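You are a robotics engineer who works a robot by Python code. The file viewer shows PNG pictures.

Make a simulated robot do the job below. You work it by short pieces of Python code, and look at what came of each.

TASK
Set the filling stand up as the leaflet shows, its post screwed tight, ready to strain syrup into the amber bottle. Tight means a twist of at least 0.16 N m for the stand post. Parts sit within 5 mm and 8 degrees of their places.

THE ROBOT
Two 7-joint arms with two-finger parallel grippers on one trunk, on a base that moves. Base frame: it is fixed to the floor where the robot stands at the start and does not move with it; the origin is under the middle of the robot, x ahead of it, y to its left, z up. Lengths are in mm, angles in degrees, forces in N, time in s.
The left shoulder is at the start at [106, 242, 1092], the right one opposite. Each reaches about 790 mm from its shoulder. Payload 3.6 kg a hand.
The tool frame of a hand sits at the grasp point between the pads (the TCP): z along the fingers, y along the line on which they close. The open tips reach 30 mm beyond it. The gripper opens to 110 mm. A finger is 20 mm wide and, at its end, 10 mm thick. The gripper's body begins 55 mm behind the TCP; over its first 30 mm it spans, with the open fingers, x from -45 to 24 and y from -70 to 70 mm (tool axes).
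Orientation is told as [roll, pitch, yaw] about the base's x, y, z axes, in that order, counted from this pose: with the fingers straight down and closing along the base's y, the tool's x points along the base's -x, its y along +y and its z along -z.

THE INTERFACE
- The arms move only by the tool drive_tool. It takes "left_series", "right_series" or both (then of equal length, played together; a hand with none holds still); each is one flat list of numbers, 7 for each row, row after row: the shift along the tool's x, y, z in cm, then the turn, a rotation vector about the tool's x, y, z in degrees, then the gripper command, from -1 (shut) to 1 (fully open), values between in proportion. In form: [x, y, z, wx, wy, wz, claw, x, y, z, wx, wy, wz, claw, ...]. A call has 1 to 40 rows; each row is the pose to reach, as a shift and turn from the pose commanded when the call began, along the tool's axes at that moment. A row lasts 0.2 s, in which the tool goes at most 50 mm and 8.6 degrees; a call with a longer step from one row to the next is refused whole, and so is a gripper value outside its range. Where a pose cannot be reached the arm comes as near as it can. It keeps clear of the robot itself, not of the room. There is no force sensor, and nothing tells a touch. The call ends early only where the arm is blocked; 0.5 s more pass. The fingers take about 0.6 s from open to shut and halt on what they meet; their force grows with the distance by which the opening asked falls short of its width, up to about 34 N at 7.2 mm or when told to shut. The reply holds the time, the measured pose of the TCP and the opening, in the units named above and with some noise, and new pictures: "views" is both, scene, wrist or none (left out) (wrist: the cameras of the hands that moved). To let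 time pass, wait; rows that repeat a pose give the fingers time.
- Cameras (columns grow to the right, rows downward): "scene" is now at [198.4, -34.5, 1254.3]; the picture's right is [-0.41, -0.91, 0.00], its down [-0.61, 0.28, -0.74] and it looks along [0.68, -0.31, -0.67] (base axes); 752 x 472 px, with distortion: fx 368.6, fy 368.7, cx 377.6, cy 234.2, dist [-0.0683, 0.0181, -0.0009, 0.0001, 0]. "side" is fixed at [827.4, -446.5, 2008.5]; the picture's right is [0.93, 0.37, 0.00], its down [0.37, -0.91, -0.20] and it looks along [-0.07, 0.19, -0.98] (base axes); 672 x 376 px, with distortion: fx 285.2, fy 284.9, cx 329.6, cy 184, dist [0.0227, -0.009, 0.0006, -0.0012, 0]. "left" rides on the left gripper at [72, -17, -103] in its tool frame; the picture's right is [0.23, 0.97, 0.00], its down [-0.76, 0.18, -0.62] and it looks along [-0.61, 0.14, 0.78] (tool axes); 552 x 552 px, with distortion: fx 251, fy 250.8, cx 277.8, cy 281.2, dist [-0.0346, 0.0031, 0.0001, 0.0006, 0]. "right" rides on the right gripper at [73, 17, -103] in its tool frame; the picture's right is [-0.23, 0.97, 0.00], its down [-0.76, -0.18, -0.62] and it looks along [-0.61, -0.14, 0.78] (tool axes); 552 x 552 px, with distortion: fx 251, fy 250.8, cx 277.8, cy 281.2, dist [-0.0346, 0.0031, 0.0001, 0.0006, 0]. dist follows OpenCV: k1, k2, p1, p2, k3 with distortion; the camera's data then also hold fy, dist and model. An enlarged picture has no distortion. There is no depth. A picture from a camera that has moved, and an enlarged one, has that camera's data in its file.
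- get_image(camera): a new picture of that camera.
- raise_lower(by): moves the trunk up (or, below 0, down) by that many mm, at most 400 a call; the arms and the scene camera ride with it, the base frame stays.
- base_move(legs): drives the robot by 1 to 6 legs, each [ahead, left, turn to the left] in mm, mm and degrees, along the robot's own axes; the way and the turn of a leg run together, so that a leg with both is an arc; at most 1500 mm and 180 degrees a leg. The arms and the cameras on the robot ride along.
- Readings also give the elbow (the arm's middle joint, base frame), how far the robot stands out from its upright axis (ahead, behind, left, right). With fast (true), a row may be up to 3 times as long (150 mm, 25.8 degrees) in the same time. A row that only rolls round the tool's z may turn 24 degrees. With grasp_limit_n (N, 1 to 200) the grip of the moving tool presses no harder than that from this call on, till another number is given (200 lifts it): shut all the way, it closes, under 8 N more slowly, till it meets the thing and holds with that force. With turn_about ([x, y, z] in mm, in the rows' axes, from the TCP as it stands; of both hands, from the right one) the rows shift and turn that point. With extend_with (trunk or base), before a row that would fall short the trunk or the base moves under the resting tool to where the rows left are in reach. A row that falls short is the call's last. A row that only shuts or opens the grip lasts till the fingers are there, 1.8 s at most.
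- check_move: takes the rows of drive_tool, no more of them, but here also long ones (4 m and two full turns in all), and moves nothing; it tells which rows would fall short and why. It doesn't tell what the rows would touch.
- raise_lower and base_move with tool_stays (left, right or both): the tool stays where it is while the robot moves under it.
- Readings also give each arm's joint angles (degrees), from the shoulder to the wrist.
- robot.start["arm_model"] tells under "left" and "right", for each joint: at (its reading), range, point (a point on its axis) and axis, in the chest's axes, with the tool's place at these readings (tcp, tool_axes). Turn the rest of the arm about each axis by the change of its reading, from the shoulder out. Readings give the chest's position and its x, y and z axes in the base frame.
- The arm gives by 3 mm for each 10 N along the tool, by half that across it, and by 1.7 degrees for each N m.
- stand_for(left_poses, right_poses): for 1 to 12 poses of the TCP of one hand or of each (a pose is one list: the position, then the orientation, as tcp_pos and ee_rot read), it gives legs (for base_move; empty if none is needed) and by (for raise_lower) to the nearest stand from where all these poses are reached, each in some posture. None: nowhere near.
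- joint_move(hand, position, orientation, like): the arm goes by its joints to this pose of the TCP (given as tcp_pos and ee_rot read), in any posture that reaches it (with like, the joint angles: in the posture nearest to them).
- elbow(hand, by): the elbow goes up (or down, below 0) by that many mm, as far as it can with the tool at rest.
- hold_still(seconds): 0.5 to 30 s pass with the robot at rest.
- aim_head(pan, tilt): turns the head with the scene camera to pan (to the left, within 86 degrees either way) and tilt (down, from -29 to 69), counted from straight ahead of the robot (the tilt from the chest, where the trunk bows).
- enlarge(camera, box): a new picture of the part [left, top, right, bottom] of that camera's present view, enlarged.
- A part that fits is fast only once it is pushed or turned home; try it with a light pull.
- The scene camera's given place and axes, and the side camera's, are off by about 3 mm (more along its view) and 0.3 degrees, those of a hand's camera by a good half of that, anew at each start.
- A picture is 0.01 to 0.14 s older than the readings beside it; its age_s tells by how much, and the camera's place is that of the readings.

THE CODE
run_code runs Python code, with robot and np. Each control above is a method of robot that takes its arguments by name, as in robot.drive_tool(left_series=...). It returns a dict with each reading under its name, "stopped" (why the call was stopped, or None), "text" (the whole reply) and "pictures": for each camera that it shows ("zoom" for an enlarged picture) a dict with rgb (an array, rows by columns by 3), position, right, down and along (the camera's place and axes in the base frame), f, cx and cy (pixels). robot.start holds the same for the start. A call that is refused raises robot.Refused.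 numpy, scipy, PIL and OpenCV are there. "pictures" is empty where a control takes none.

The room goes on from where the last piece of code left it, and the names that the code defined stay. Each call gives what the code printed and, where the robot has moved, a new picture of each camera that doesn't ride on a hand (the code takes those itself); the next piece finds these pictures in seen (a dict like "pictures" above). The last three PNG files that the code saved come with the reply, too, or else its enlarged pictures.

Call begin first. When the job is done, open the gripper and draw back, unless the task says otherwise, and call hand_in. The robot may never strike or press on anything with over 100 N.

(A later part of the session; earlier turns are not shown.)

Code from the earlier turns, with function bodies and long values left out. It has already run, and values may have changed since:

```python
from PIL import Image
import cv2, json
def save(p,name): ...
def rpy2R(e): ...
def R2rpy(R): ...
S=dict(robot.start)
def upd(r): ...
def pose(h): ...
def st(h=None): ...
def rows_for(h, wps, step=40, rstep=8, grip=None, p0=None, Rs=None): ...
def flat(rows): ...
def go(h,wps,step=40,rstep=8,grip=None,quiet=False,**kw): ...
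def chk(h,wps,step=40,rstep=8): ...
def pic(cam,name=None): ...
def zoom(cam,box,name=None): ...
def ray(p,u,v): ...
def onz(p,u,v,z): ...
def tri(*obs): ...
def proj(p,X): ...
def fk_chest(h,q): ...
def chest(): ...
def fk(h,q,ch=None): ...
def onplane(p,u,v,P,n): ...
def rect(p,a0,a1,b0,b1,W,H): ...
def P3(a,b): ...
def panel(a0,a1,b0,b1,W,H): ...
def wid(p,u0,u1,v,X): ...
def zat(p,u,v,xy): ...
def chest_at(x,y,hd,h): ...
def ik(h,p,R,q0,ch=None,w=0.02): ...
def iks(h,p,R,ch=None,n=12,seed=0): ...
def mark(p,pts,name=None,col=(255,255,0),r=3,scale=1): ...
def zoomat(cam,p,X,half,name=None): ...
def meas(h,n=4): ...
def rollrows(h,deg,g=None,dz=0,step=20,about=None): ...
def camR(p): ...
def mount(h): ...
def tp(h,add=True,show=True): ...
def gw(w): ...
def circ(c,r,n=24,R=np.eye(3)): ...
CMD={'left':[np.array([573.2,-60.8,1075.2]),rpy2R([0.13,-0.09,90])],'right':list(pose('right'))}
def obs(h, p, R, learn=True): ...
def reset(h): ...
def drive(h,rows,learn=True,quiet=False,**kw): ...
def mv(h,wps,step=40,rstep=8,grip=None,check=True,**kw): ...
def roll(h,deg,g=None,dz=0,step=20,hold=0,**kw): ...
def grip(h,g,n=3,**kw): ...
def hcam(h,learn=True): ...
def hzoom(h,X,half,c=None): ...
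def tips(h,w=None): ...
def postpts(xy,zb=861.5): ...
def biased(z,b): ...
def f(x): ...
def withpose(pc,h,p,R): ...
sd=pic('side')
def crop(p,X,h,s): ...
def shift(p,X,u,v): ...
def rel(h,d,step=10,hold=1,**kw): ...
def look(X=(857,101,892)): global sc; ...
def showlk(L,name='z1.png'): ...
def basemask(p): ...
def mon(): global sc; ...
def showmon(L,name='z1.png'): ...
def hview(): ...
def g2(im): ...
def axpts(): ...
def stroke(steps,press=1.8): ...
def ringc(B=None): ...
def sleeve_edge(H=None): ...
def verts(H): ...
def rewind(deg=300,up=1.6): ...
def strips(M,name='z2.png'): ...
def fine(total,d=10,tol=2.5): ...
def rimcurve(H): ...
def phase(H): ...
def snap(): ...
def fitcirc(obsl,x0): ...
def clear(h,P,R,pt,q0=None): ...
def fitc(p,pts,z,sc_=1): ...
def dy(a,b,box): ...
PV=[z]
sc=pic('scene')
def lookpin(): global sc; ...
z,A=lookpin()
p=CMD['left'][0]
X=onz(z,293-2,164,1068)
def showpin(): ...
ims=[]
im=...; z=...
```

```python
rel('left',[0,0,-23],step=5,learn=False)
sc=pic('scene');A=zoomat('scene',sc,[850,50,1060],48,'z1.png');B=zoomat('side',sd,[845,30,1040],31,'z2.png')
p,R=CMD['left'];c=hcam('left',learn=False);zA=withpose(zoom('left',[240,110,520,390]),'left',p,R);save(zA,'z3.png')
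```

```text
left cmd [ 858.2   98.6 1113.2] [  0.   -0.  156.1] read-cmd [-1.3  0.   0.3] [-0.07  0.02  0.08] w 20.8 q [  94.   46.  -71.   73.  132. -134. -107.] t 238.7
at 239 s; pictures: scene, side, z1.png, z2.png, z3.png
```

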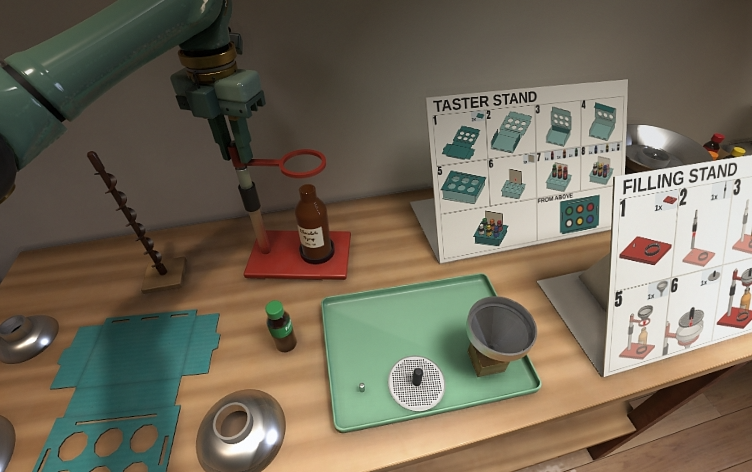

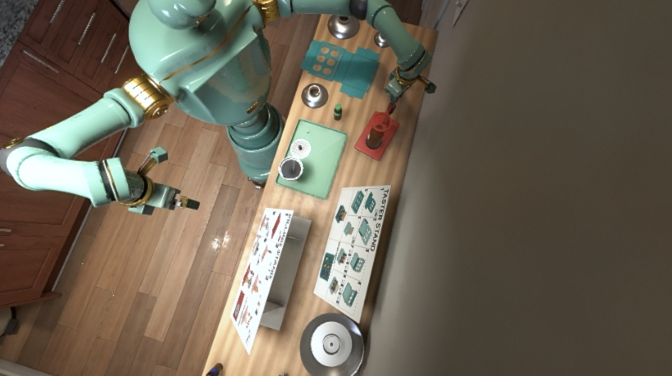

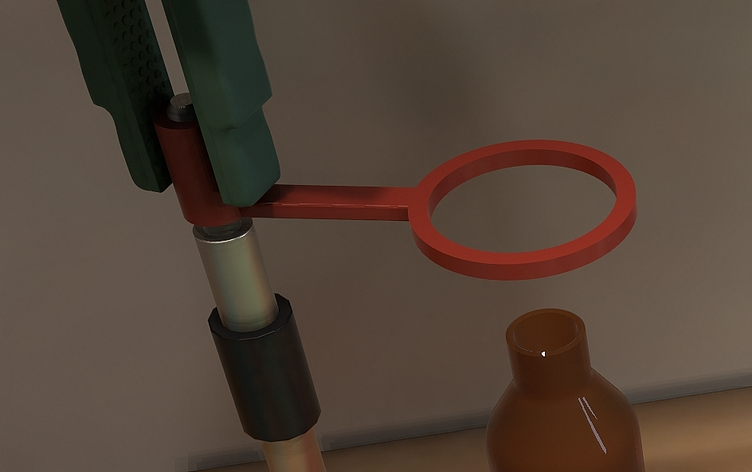

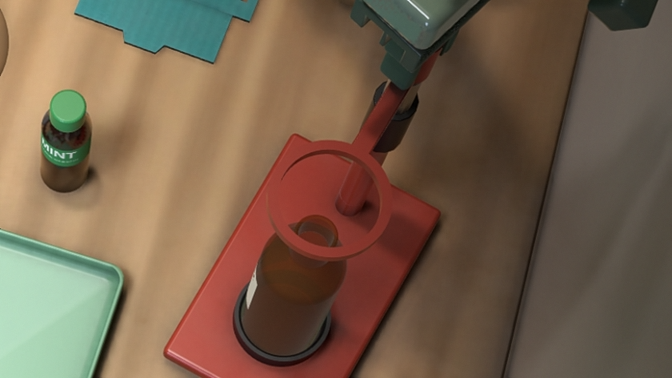

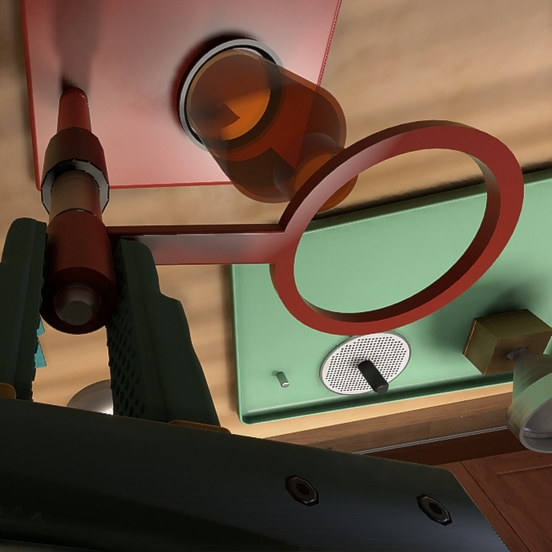

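```python
Xr,e=tri((A,523,201),(B,329,197));Xb,e2=tri((A,545.5,332),(B,317,233));print(Xr,e,Xb,e2,Xr-Xb)
print('inner dia',wid(A,430,617,0,Xr),'outer',wid(A,410,636,0,Xr),'mouth',wid(A,506,585,0,Xb),wid(A,513,579,0,Xb))
```

```text
[ 839.7    3.1 1078.3] [0.7 0.7] [ 841.4    3.6 1025. ] [1.3 1.3] [-1.7 -0.5 53.3]
inner dia 60.01253210526316 outer 72.52851473684211 mouth 27.062029422750427 22.608784074702886
at 239 s; pictures: none, as the robot has not moved
```

```python
roll('left',-0.9,learn=False)
ims=[]
for dz in(-3,-1.5,-1.2):
    rel('left',[0,0,dz],learn=False);sc=pic('scene');A=zoomat('scene',sc,[857,100,1075],39);ims.append(crop(A,[857,101,1075],92,3)['rgb'])
Image.fromarray(np.hstack(ims)).save('z1.png')
```

```text
left cmd [ 858.2   98.6 1113.2] [  0.  -0. 157.] read-cmd [-1.3  0.1  0.2] [ 0.02 -0.02 -0.42] w 20.8 q [  94.   46.  -71.   73.  132. -134. -107.] t 239.2
left cmd [ 858.2   98.6 1110.2] [  0.  -0. 157.] read-cmd [-0.8  0.4 -1.1] [ 0.11 -0.06 -0.32] w 20.8 q [  93.   46.  -71.   73.  132. -133. -107.] t 239.6
left cmd [ 858.2   98.6 1108.7] [  0.  -0. 157.] read-cmd [-0.7  0.3 -0.7] [ 0.11 -0.06 -0.32] w 20.8 q [  93.   46.  -71.   73.  132. -133. -107.] t 240.1
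left cmd [ 858.2   98.6 1107.5] [  0.  -0. 157.] read-cmd [-0.1  0.  -0.8] [ 0.07 -0.15 -0.32] w 20.8 q [  93.   46.  -71.   73.  132. -133. -107.] t 240.7
at 241 s; pictures: scene, side, z1.png
```

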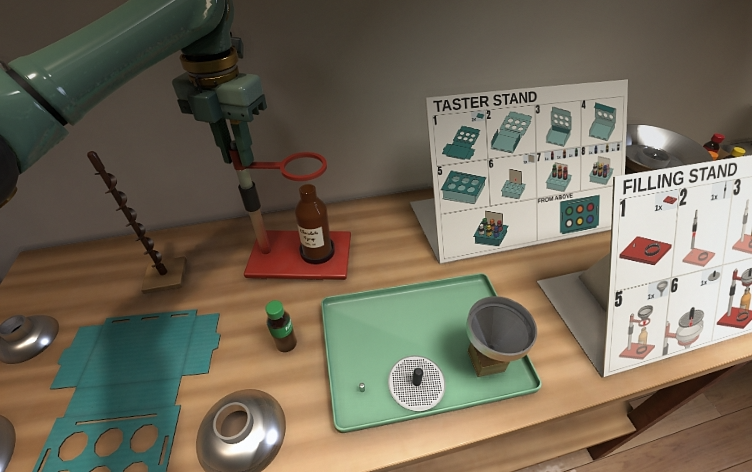

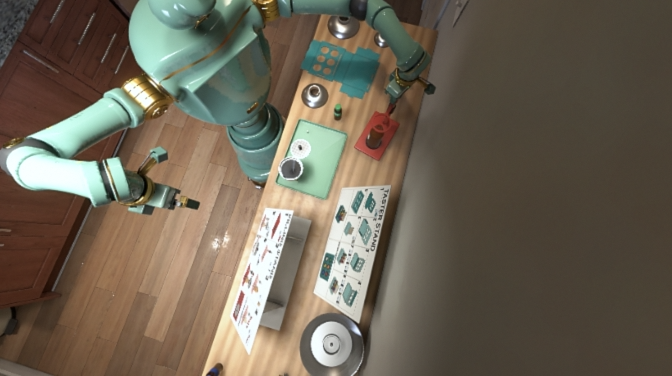

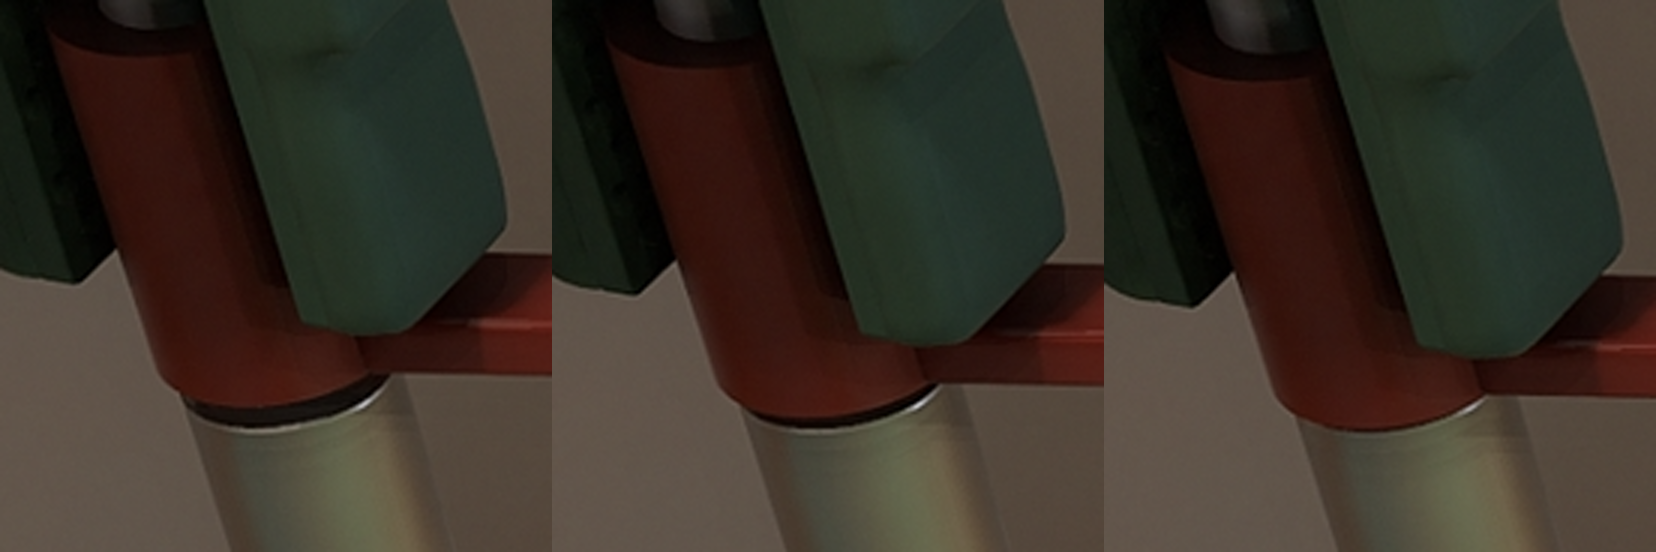

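```python
ims=ims[-1:]
for dz in(-1.3,-1.2):
    rel('left',[0,0,dz],learn=False);sc=pic('scene');A=zoomat('scene',sc,[857,100,1075],39);ims.append(crop(A,[857,101,1075],92,3)['rgb'])
d=dy(ims[1],ims[2],(60,20,220,120));d0=dy(ims[1],ims[2],(200,480,470,545));print(d,d0,dy(ims[0],ims[1],(60,20,220,120)))
Image.fromarray(np.hstack(ims)).save('z1.png')
```

```text
left cmd [ 858.2   98.6 1106.2] [  0.  -0. 157.] read-cmd [-1.2 -0.4  0.5] [ 0.07 -0.15 -0.32] w 20.8 q [  93.   46.  -71.   73.  131. -133. -107.] t 241.3
left cmd [ 858.2   98.6 1105. ] [  0.  -0. 157.] read-cmd [-1.3 -0.4  1.5] [ 0.07 -0.15 -0.32] w 20.8 q [  92.   46.  -71.   73.  131. -133. -107.] t 241.8
(0, 2) (0, 2) (0, 7)
at 242 s; pictures: scene, side, z1.png
```

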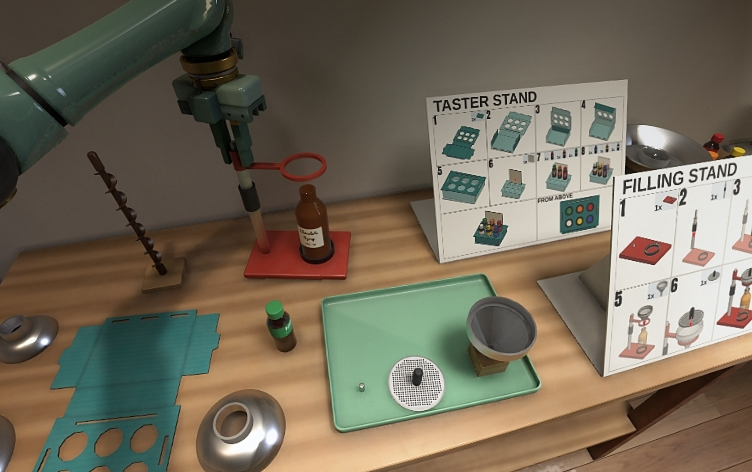

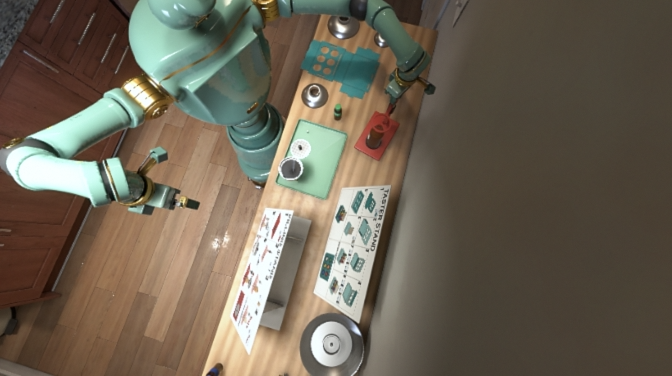

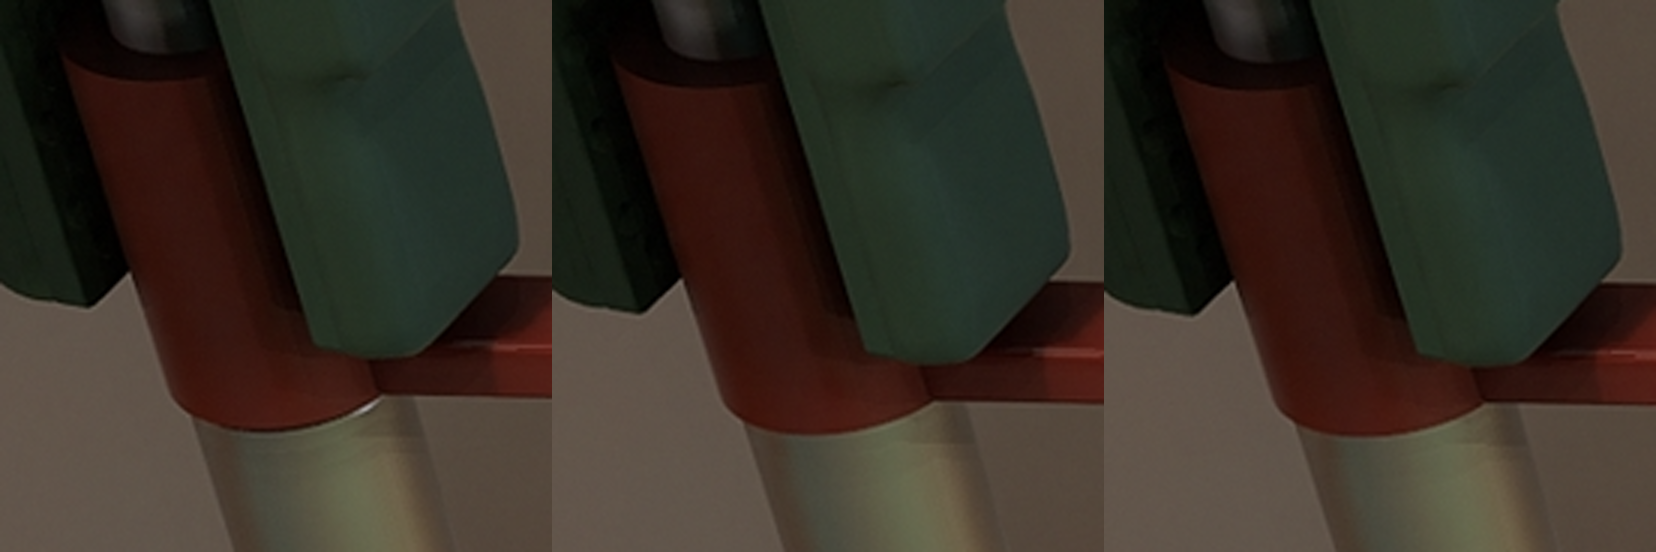

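```python
rel('left',[0,0,1.5],learn=False,quiet=True)
grip('left',gw(28),n=2,learn=False,quiet=True);grip('left',gw(40),n=2,learn=False)
mv('left',[(CMD['left'][0]+[0,0,20],None)],step=7)
mv('left',[(CMD['left'][0]+[0,0,65],None)],step=20)
mv('left',[([841,0,1190],None,1.0)],step=25)
roll('left',-157,hold=2)
FV=[]
z=hzoom('left',[841,0,1050],80);FV.append(z)
roll('left',-80,hold=2)
z=hzoom('left',[841,0,1050],80);FV.append(z)
pts=np.vstack([circ([841,0,1073],30),circ([841,0,1025],13.5,12)])
Image.fromarray(np.hstack([mark(z,pts,r=1) for z in FV])).save('z1.png')
sc=pic('scene');A=zoomat('scene',sc,[850,50,1060],48,'z2.png');B=zoomat('side',sd,[845,30,1040],31,'z3.png')
```

```text
left cmd [ 858.2   98.6 1106.5] [  0.  -0. 157.] read-cmd [ 1.7 -1.4 -0.6] [ 0.11 -0.06 -0.32] w 39.7 q [  93.   46.  -71.   73.  132. -133. -107.] t 243.9
left cmd [ 858.3   98.5 1126.4] [  0.  -0. 157.] read-cmd [ 1.2 -0.7 -0.8] [ 0.11 -0.06 -0.32] w 39.7 q [  96.   46.  -72.   72.  134. -135. -106.] t 244.9
left cmd [ 858.2   98.6 1191.4] [  0.  -0. 157.] read-cmd [-0.7  0.9 -0.2] [ 0.1  -0.05 -0.29] w 39.7 q [ 106.   43.  -77.   66.  146. -144. -101.] t 246.1
left cmd [ 841.     0.  1190.1] [  0.  -0. 157.] read-cmd [0.3 0.4 0.9] [ 0.08  0.17 -0.17] w 109.6 q [ 107.   31.  -79.   62.  145. -140.  -95.] t 247.6
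left cmd [ 841.    0. 1190.] [ -0.   0. -46.] read-cmd [ 0.4 -0.  -1.5] [-0.   -0.16  0.14] w 109.6 q [ 125.   29. -116.   63.  154. -113.   42.] t 249.8
left cmd [8.4110e+02 1.0000e-01 1.1899e+03] [ 0. -0. 34.] read-cmd [ 0.2  0.1 -1.1] [-0.09 -0.06 -0.09] w 109.6 q [ 125.   29. -116.   63.  154. -112.  121.] t 251.4
at 251 s; pictures: scene, side, z1.png, z2.png, z3.png
```

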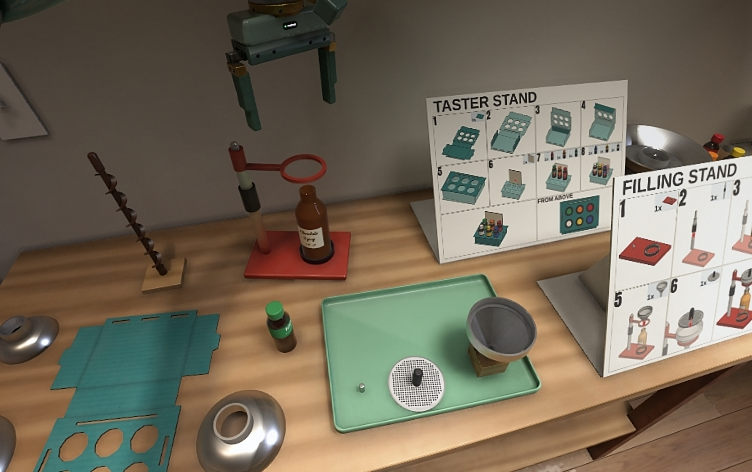

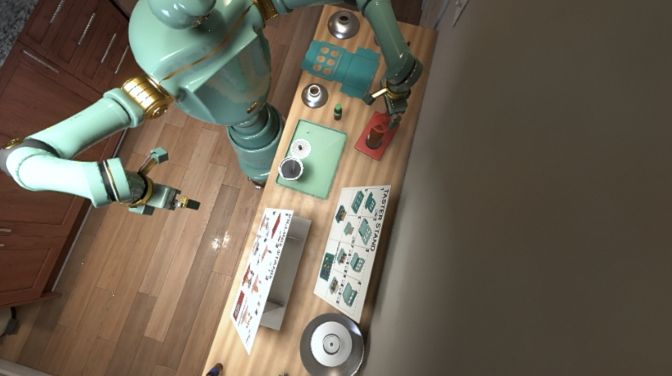

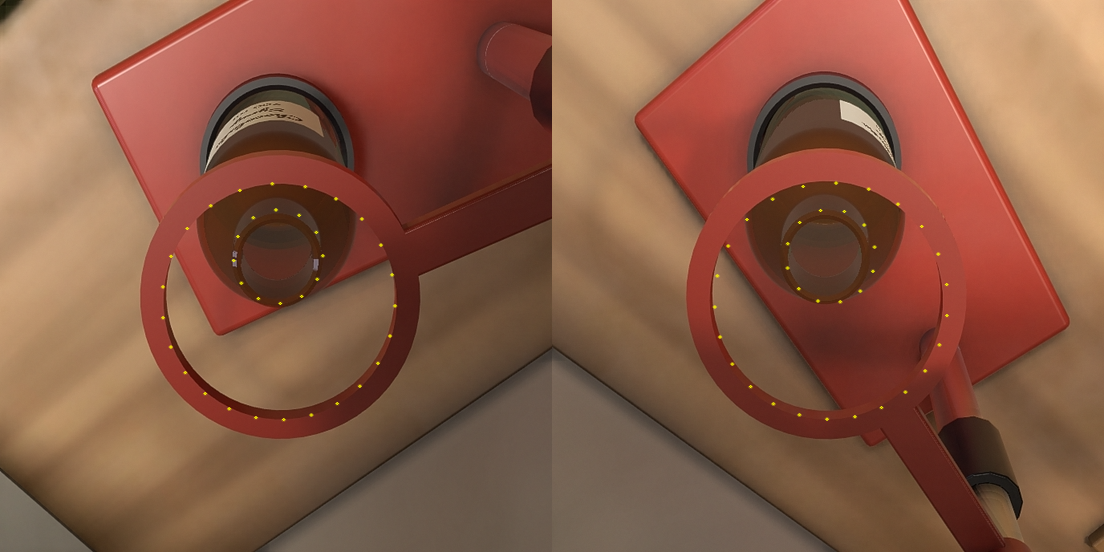

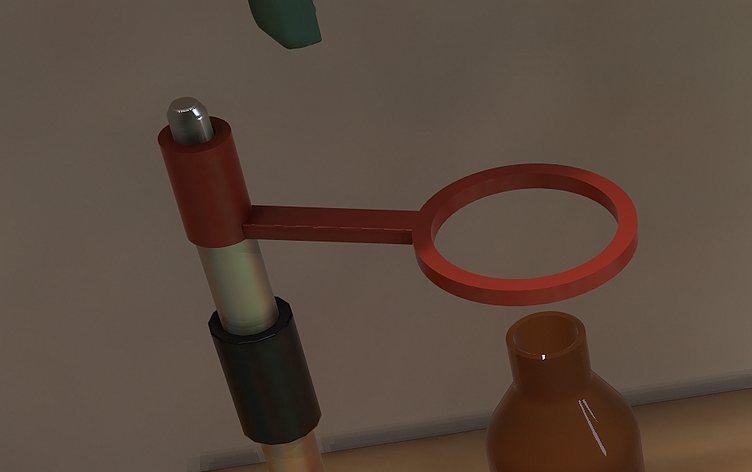

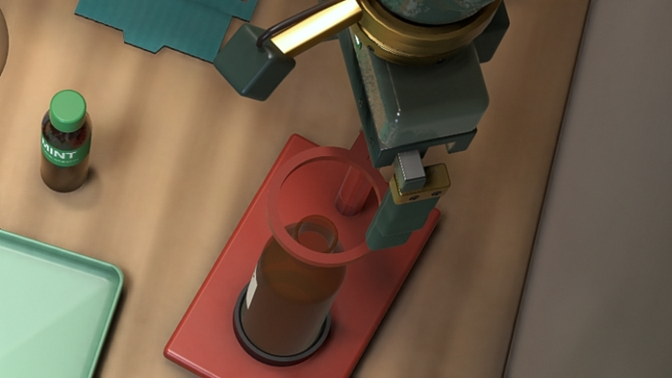

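```python
print(fitc(FV[0],[(164,300),(396,300),(280,183.5),(280,420)],1072),fitc(FV[1],[(159,300),(391,300),(275,182),(275,420)],1072))
print(tri((A,526,225),(B,328.5,204))[0]-tri((A,545.5,335),(B,317,233))[0])
mv('left',[([740,-100,1190],[0,0,-9]),([588.4,-251.7,1120],[0,0,-9]),([588.4,-251.7,1060],None),(None,None),(None,None)],step=30)
UV=[hzoom('left',[588.4,-251.7,955],90)]
roll('left',90,hold=2)
UV.append(hzoom('left',[588.4,-251.7,955],90))
pts=np.vstack([circ([588.4,-251.7,968],46),circ([588.4,-251.7,900],5,8)])
Image.fromarray(np.hstack([mark(z,pts,r=1) for z in UV])).save('z1.png')
```

```text
(array([8.4168e+02, 1.5000e-01, 3.0100e+01]), array([-0.1 , -0.1 ,  0.11,  0.09])) (array([ 8.4203e+02, -2.9000e-01,  3.0180e+01]), array([-0.18, -0.18,  0.2 ,  0.17]))
[-0.4 -0.4 44.5]
left cmd [ 588.4 -251.7 1060. ] [ 0.  0. -9.] read-cmd [-2.8  4.1  0.7] [-0.08  0.11 -0.1 ] w 109.6 q [ 113.   -2. -107.   82.  136.  -90.  119.] t 255.2
left cmd [ 588.3 -251.5 1060.2] [ -0.  -0. -99.] read-cmd [ 0.3 -0.5  1.5] [-0.08  0.12 -0.29] w 109.6 q [ 100.   -0.  -91.   81.  128. -109.   39.] t 256.7
at 257 s; pictures: scene, side, z1.png
```

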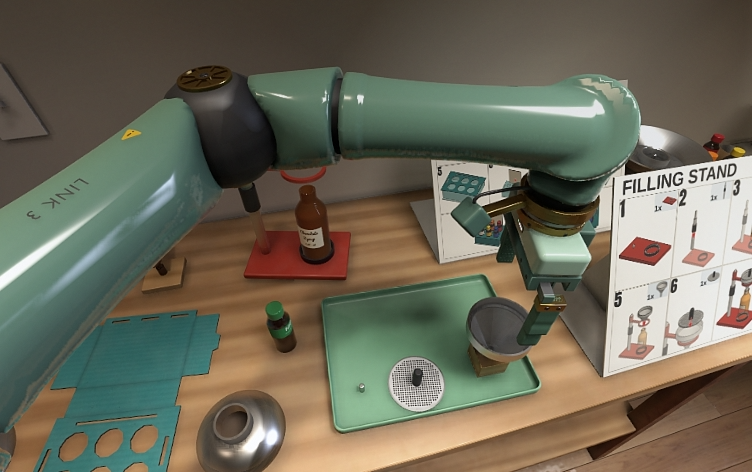

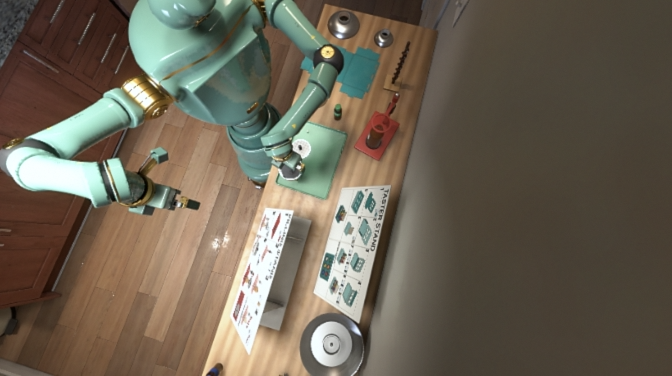

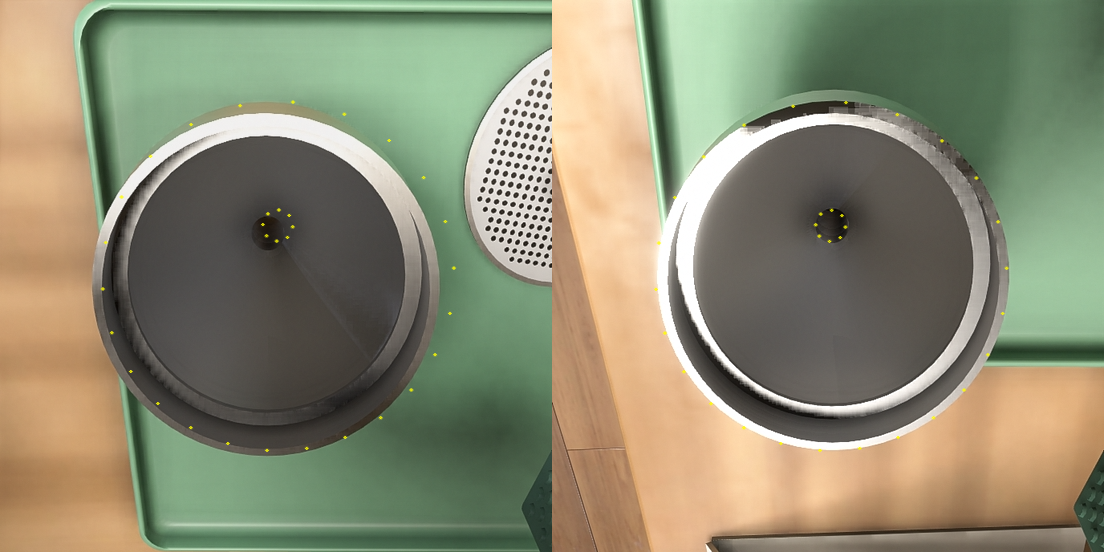

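```python
mv('left',[([588.5,-251.7,1008],[0,0,-99]),(None,None),(None,None)],step=18)
z=hzoom('left',[588.4,-251.7,965],130);a_=mark(z,np.vstack([circ([588.4,-251.7,968],46),tips('left')]),r=1)
mv('left',[([588.5,-251.7,974],None),(None,None),(None,None)],step=10)
z=hzoom('left',[588.4,-251.7,955],150);b_=mark(z,np.vstack([circ([588.4,-251.7,968],46),tips('left')]),r=1)
Image.fromarray(np.hstack([a_,b_])).save('z1.png')
sc=pic('scene');zoomat('scene',sc,[588,-252,950],60,'z2.png');
```

```text
left cmd [ 588.4 -251.6 1008. ] [ -0.  -0. -99.] read-cmd [-1.2  1.4 -0.1] [0.02 0.1  0.1 ] w 109.6 q [  93.   -0.  -92.   82.  121. -106.   39.] t 257.8
left cmd [ 588.4 -251.8  974. ] [ -0.   0. -99.] read-cmd [-1.  -0.7 -0.3] [-0.   -0.01  0.1 ] w 109.6 q [  89.   -1.  -93.   80.  116. -103.   37.] t 259.1
at 259 s; pictures: scene, side, z1.png, z2.png
```

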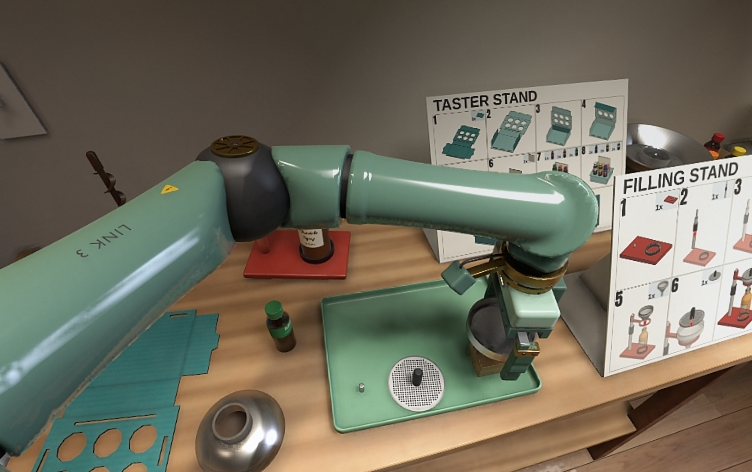

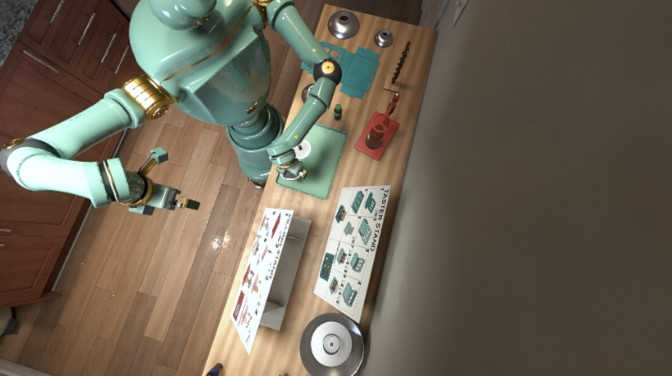

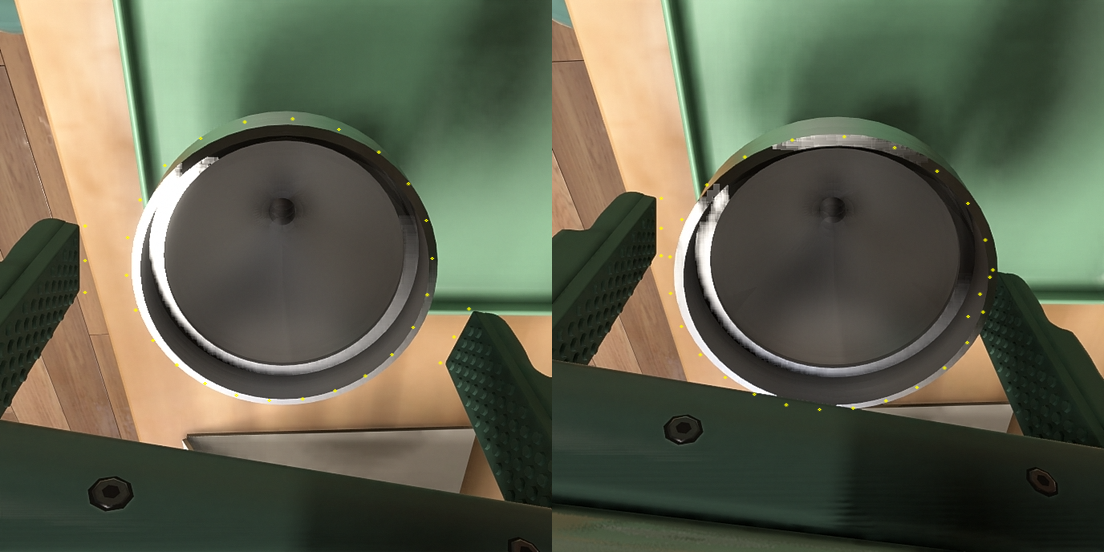

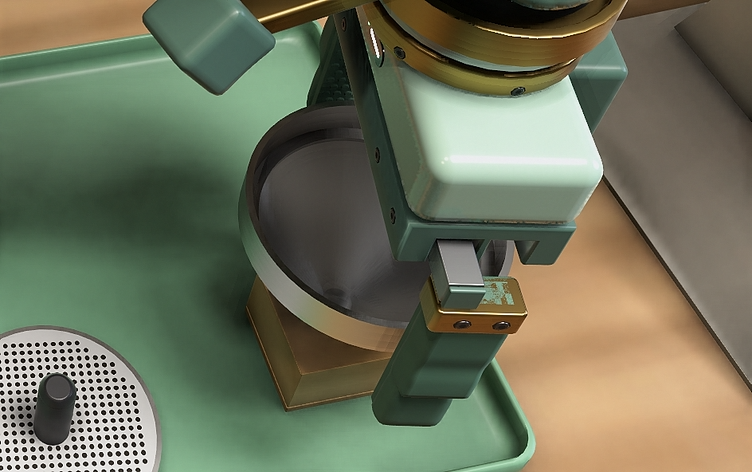

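```python
rel('left',[1.3,0.3,0],learn=False,quiet=True)
grip('left',-1,n=5,grasp_limit_n=18)
ZG=CMD['left'][0][2];print(ZG)
rel('left',[0,0,45],step=6)
blk=zoomat('scene',pic('scene'),[588,-252,940],60,'z1.png')
rel('left',[0,0,60],step=20)
z=hzoom('left',CMD['left'][0]+[0,0,-20],150);mark(z,np.vstack([circ(CMD['left'][0]+[0,0,968-ZG],46),circ(CMD['left'][0]+[0,0,900-ZG],5,8)]),'z2.png',r=1);
```

```text
left cmd [ 589.7 -251.5  974.1] [ -0.   0. -99.] read-cmd [-0.2 -0.9  0.7] [0.03 0.19 0.09] w 89.2 q [  89.   -1.  -93.   80.  116. -103.   36.] t 261.7
974.0731488639742
left cmd [ 589.8 -251.6 1019.1] [ -0.   0. -99.] read-cmd [ 1.3 -0.7  0.2] [0.01 0.07 0.09] w 89.2 q [  94.   -0.  -92.   81.  122. -107.   38.] t 263.7
left cmd [ 589.7 -251.7 1079.2] [ -0.   0. -99.] read-cmd [-0.9 -1.3  1.2] [0.02 0.17 0.08] w 89.2 q [ 102.   -1.  -90.   81.  132. -111.   40.] t 264.9
at 265 s; pictures: scene, side, z1.png, z2.png
```

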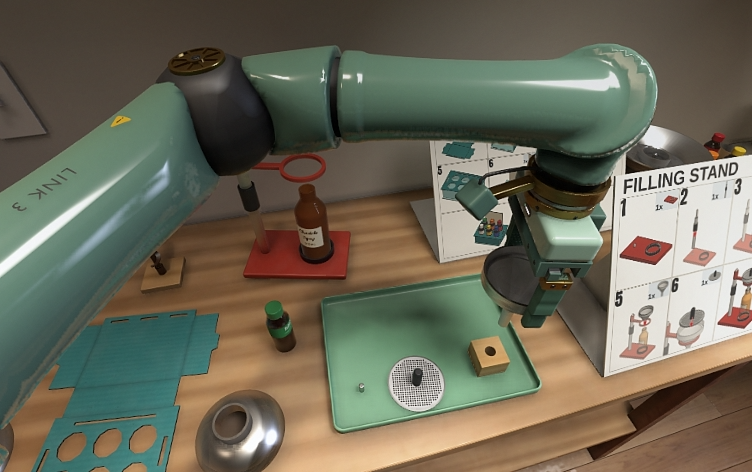

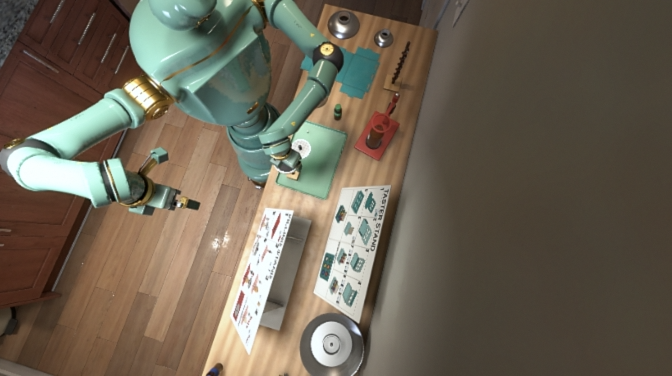

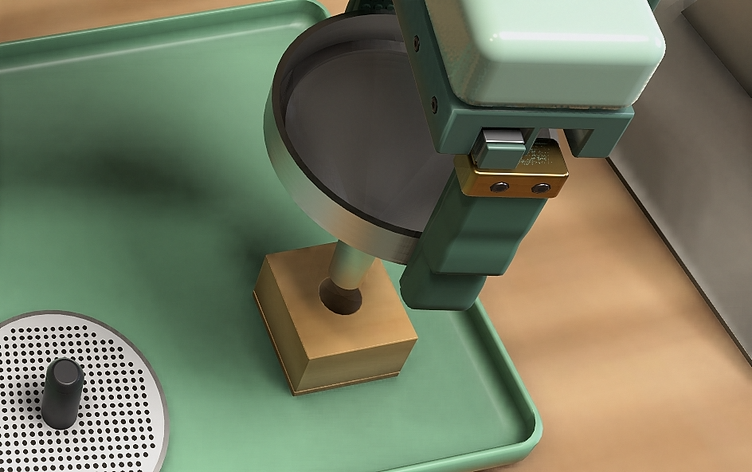

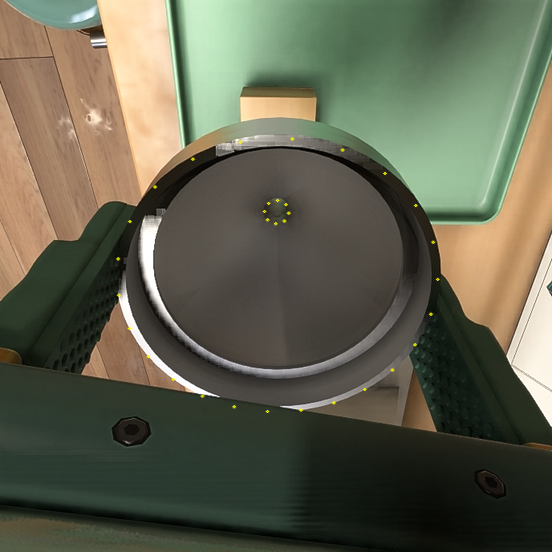

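```python
mv('left',[([640,-190,1160],None),([740,-90,1215],None),([841.5,-0.5,1215],[0,0,-99]),(None,None)],step=25)
grip('left',-1,n=2)
sc=pic('scene');A=zoomat('scene',sc,[841,2,1100],55,'z1.png');B=zoomat('side',sd,[841,2,1070],31,'z2.png');print(S['left_elbow'])
```

```text
left cmd [ 8.416e+02 -5.000e-01  1.215e+03] [ -0.  -0. -99.] read-cmd [ 0.7  0.3 -0.1] [0.02 0.1  0.1 ] w 89.2 q [ 111.   30.  -83.   60.  148. -140.    8.] t 269.0
left cmd [ 8.416e+02 -5.000e-01  1.215e+03] [ -0.  -0. -99.] read-cmd [ 0.7  0.4 -0.1] [0.01 0.09 0.09] w 89.2 q [ 111.   30.  -83.   60.  148. -140.    8.] t 269.5
[653.5, 201.0, 1310.2]
at 270 s; pictures: scene, side, z1.png, z2.png
```

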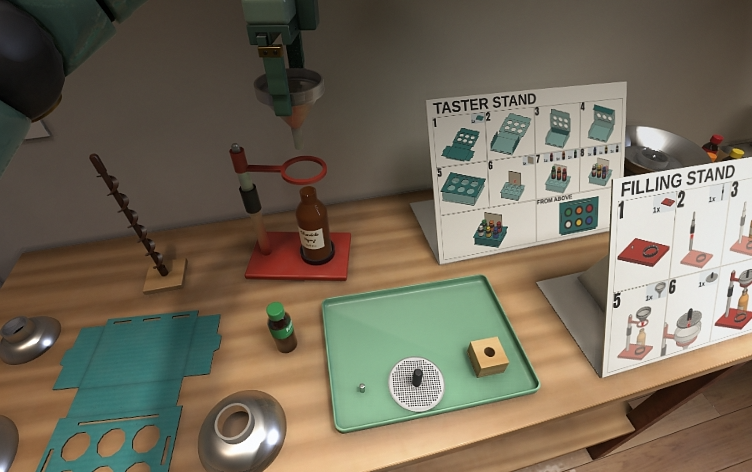

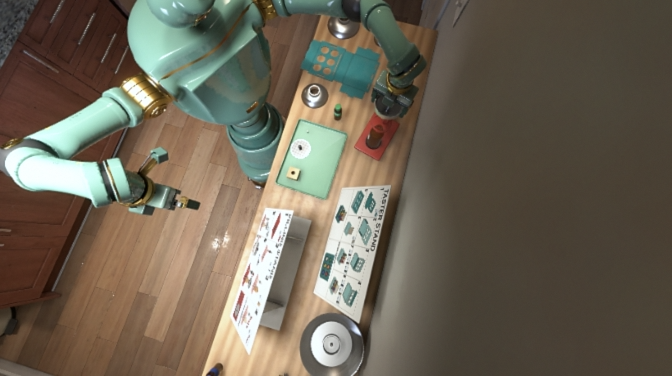

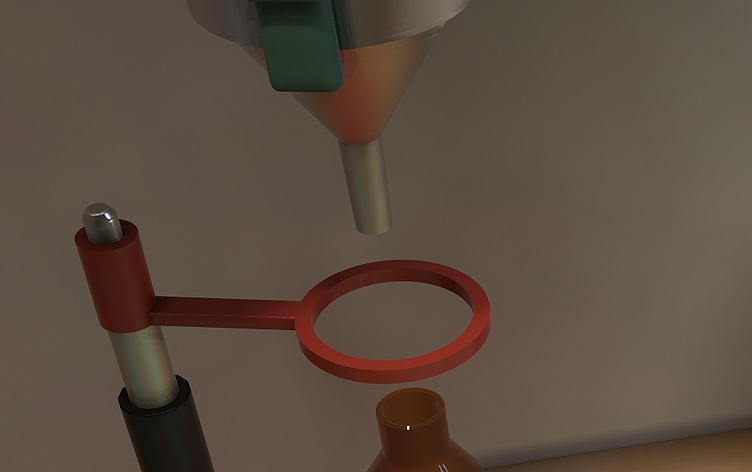

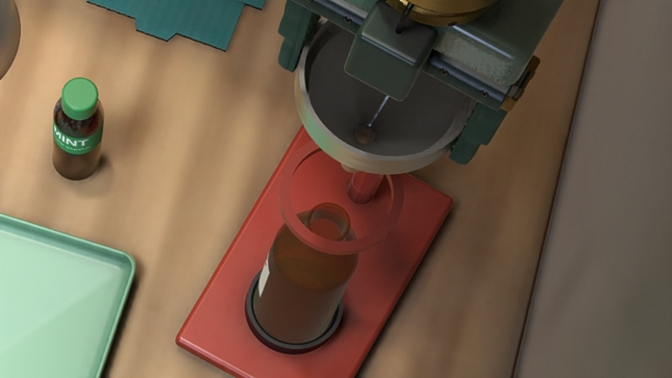

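```python
Xt,e=tri((A,361,135),(B,366,132));Xb,e2=tri((A,410,408),(B,329,220));print(Xt,e,Xb,e2,Xt-Xb,'tip',zat(A,373,225,Xt[:2]).round(1))
mv('left',[([841.5,-0.5,1143],None),(None,None),(None,None)],step=15)
sc=pic('scene');A=zoomat('scene',sc,[841,2,1070],45,'z1.png');B=zoomat('side',sd,[841,2,1070],31,'z2.png')
```

```text
[ 840.8    4.8 1142.6] [1.3 1.3] [ 841.1    3.7 1025.5] [1.5 1.5] [ -0.3   1.1 117.1] tip [ 840.8    4.8 1107.1]
left cmd [ 8.415e+02 -5.000e-01  1.143e+03] [ -0.  -0. -99.] read-cmd [ 0.4 -0.3 -0.4] [0.03 0.19 0.09] w 89.2 q [ 101.   33.  -80.   67.  136. -130.    4.] t 271.0
at 271 s; pictures: scene, side, z1.png, z2.png
```

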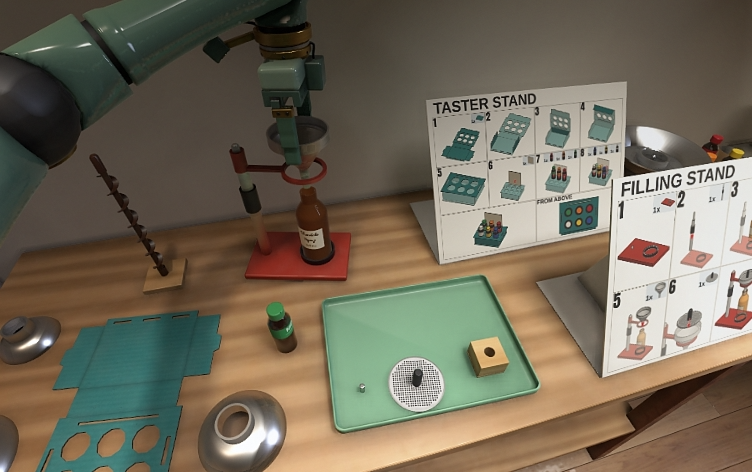

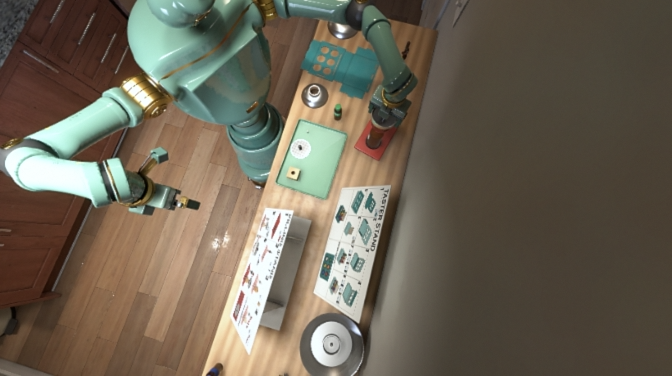

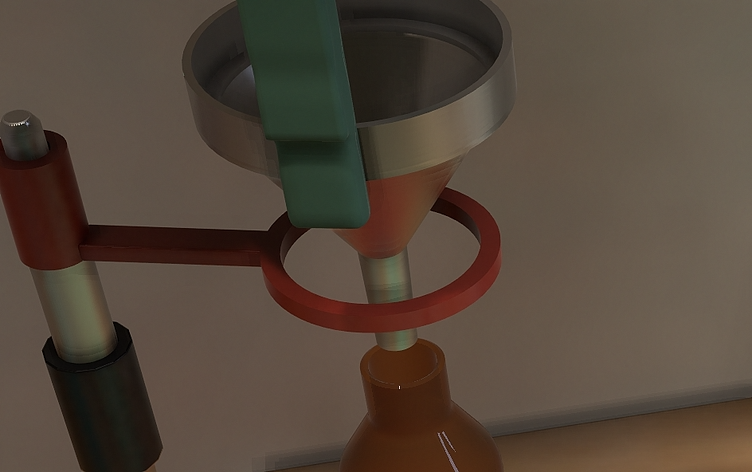

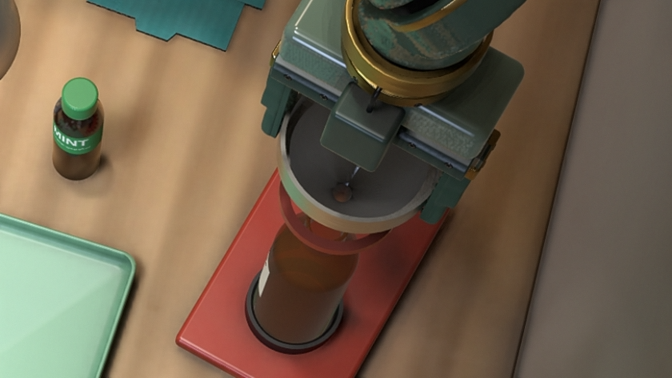

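```python
mv('left',[([841.6,-1.1,1143],None),([841.6,-1.1,1116],None),(None,None)],step=6,learn=False)
def lf():
    sc=pic('scene');A=zoomat('scene',sc,[841,2,1075],39);return A
FL=[lf()]
for dz in(-3,-2):
    rel('left',[0,0,dz],learn=False);FL.append(lf())
def showf(FL): Image.fromarray(np.hstack([f_['rgb'][:,140:620] for f_ in FL])).save('z1.png')
showf(FL)
```

```text
left cmd [ 8.416e+02 -1.100e+00  1.116e+03] [ -0.  -0. -99.] read-cmd [ 0.  -0.6  0.7] [0.01 0.08 0.09] w 89.2 q [  98.   34.  -79.   69.  132. -127.    3.] t 272.7
left cmd [ 8.416e+02 -1.100e+00  1.113e+03] [ -0.  -0. -99.] read-cmd [ 0.1 -0.4 -0.2] [0.01 0.08 0.09] w 89.2 q [  97.   34.  -79.   69.  132. -127.    3.] t 273.3
left cmd [ 8.416e+02 -1.100e+00  1.111e+03] [ -0.  -0. -99.] read-cmd [ 1.1 -1.7  0.8] [0.03 0.18 0.09] w 89.2 q [  97.   34.  -79.   69.  132. -126.    2.] t 273.7
at 274 s; pictures: scene, side, z1.png
```

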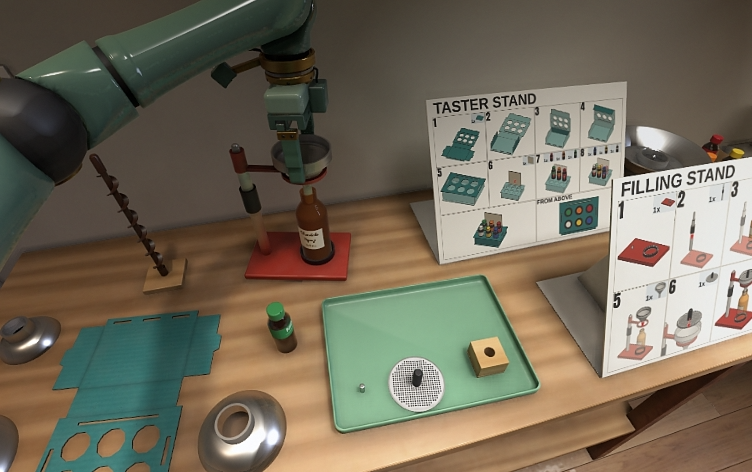

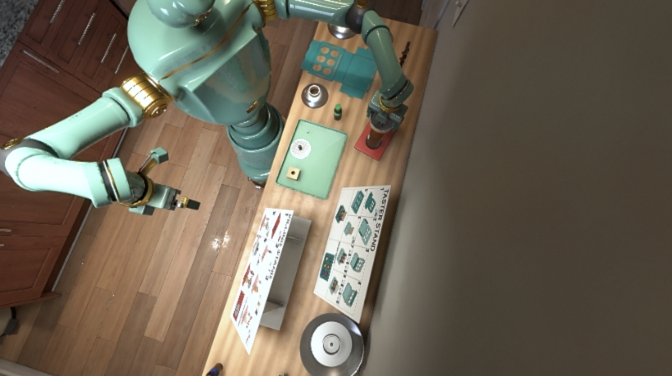

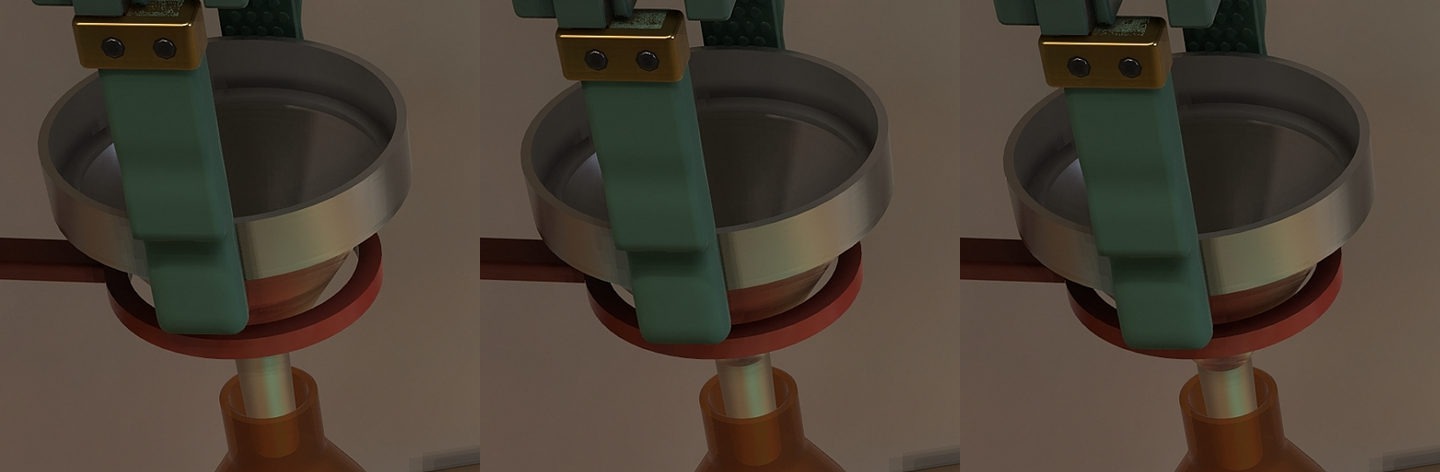

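```python
def subshift(a,b,box):
    x0,y0,x1,y1=box;r=cv2.matchTemplate(b,a[y0:y1,x0:x1],cv2.TM_CCOEFF_NORMED);_,_,_,(x,y)=cv2.minMaxLoc(r)
    yy=y
    if 0<y<r.shape[0]-1: yy=y+0.5*(r[y-1,x]-r[y+1,x])/(r[y-1,x]-2*r[y,x]+r[y+1,x])
    return x-x0,round(float(yy-y0),1)
FL=FL[-1:]
for i in range(6):
    rel('left',[0,0,-1.5],learn=False,quiet=True);FL.append(lf())
    a_,b_=FL[-2]['rgb'],FL[-1]['rgb']
    dr=subshift(a_,b_,(420,70,570,230));dg=subshift(a_,b_,(400,325,520,355));db=subshift(a_,b_,(330,425,500,465))
    print(CMD['left'][0].round(1),'rim',dr,'ring',dg,'bottle',db)
    if dr[1]-dg[1]<2.0: break
showf(FL[-3:])
```

```text
[ 8.4160e+02 -1.1000e+00  1.1095e+03] rim (2, 5.0) ring (1, 0.1) bottle (0, -0.1)
[ 8.416e+02 -1.100e+00  1.108e+03] rim (-4, 2.6) ring (-4, 0.9) bottle (-3, -0.8)
at 275 s; pictures: scene, side, z1.png
```

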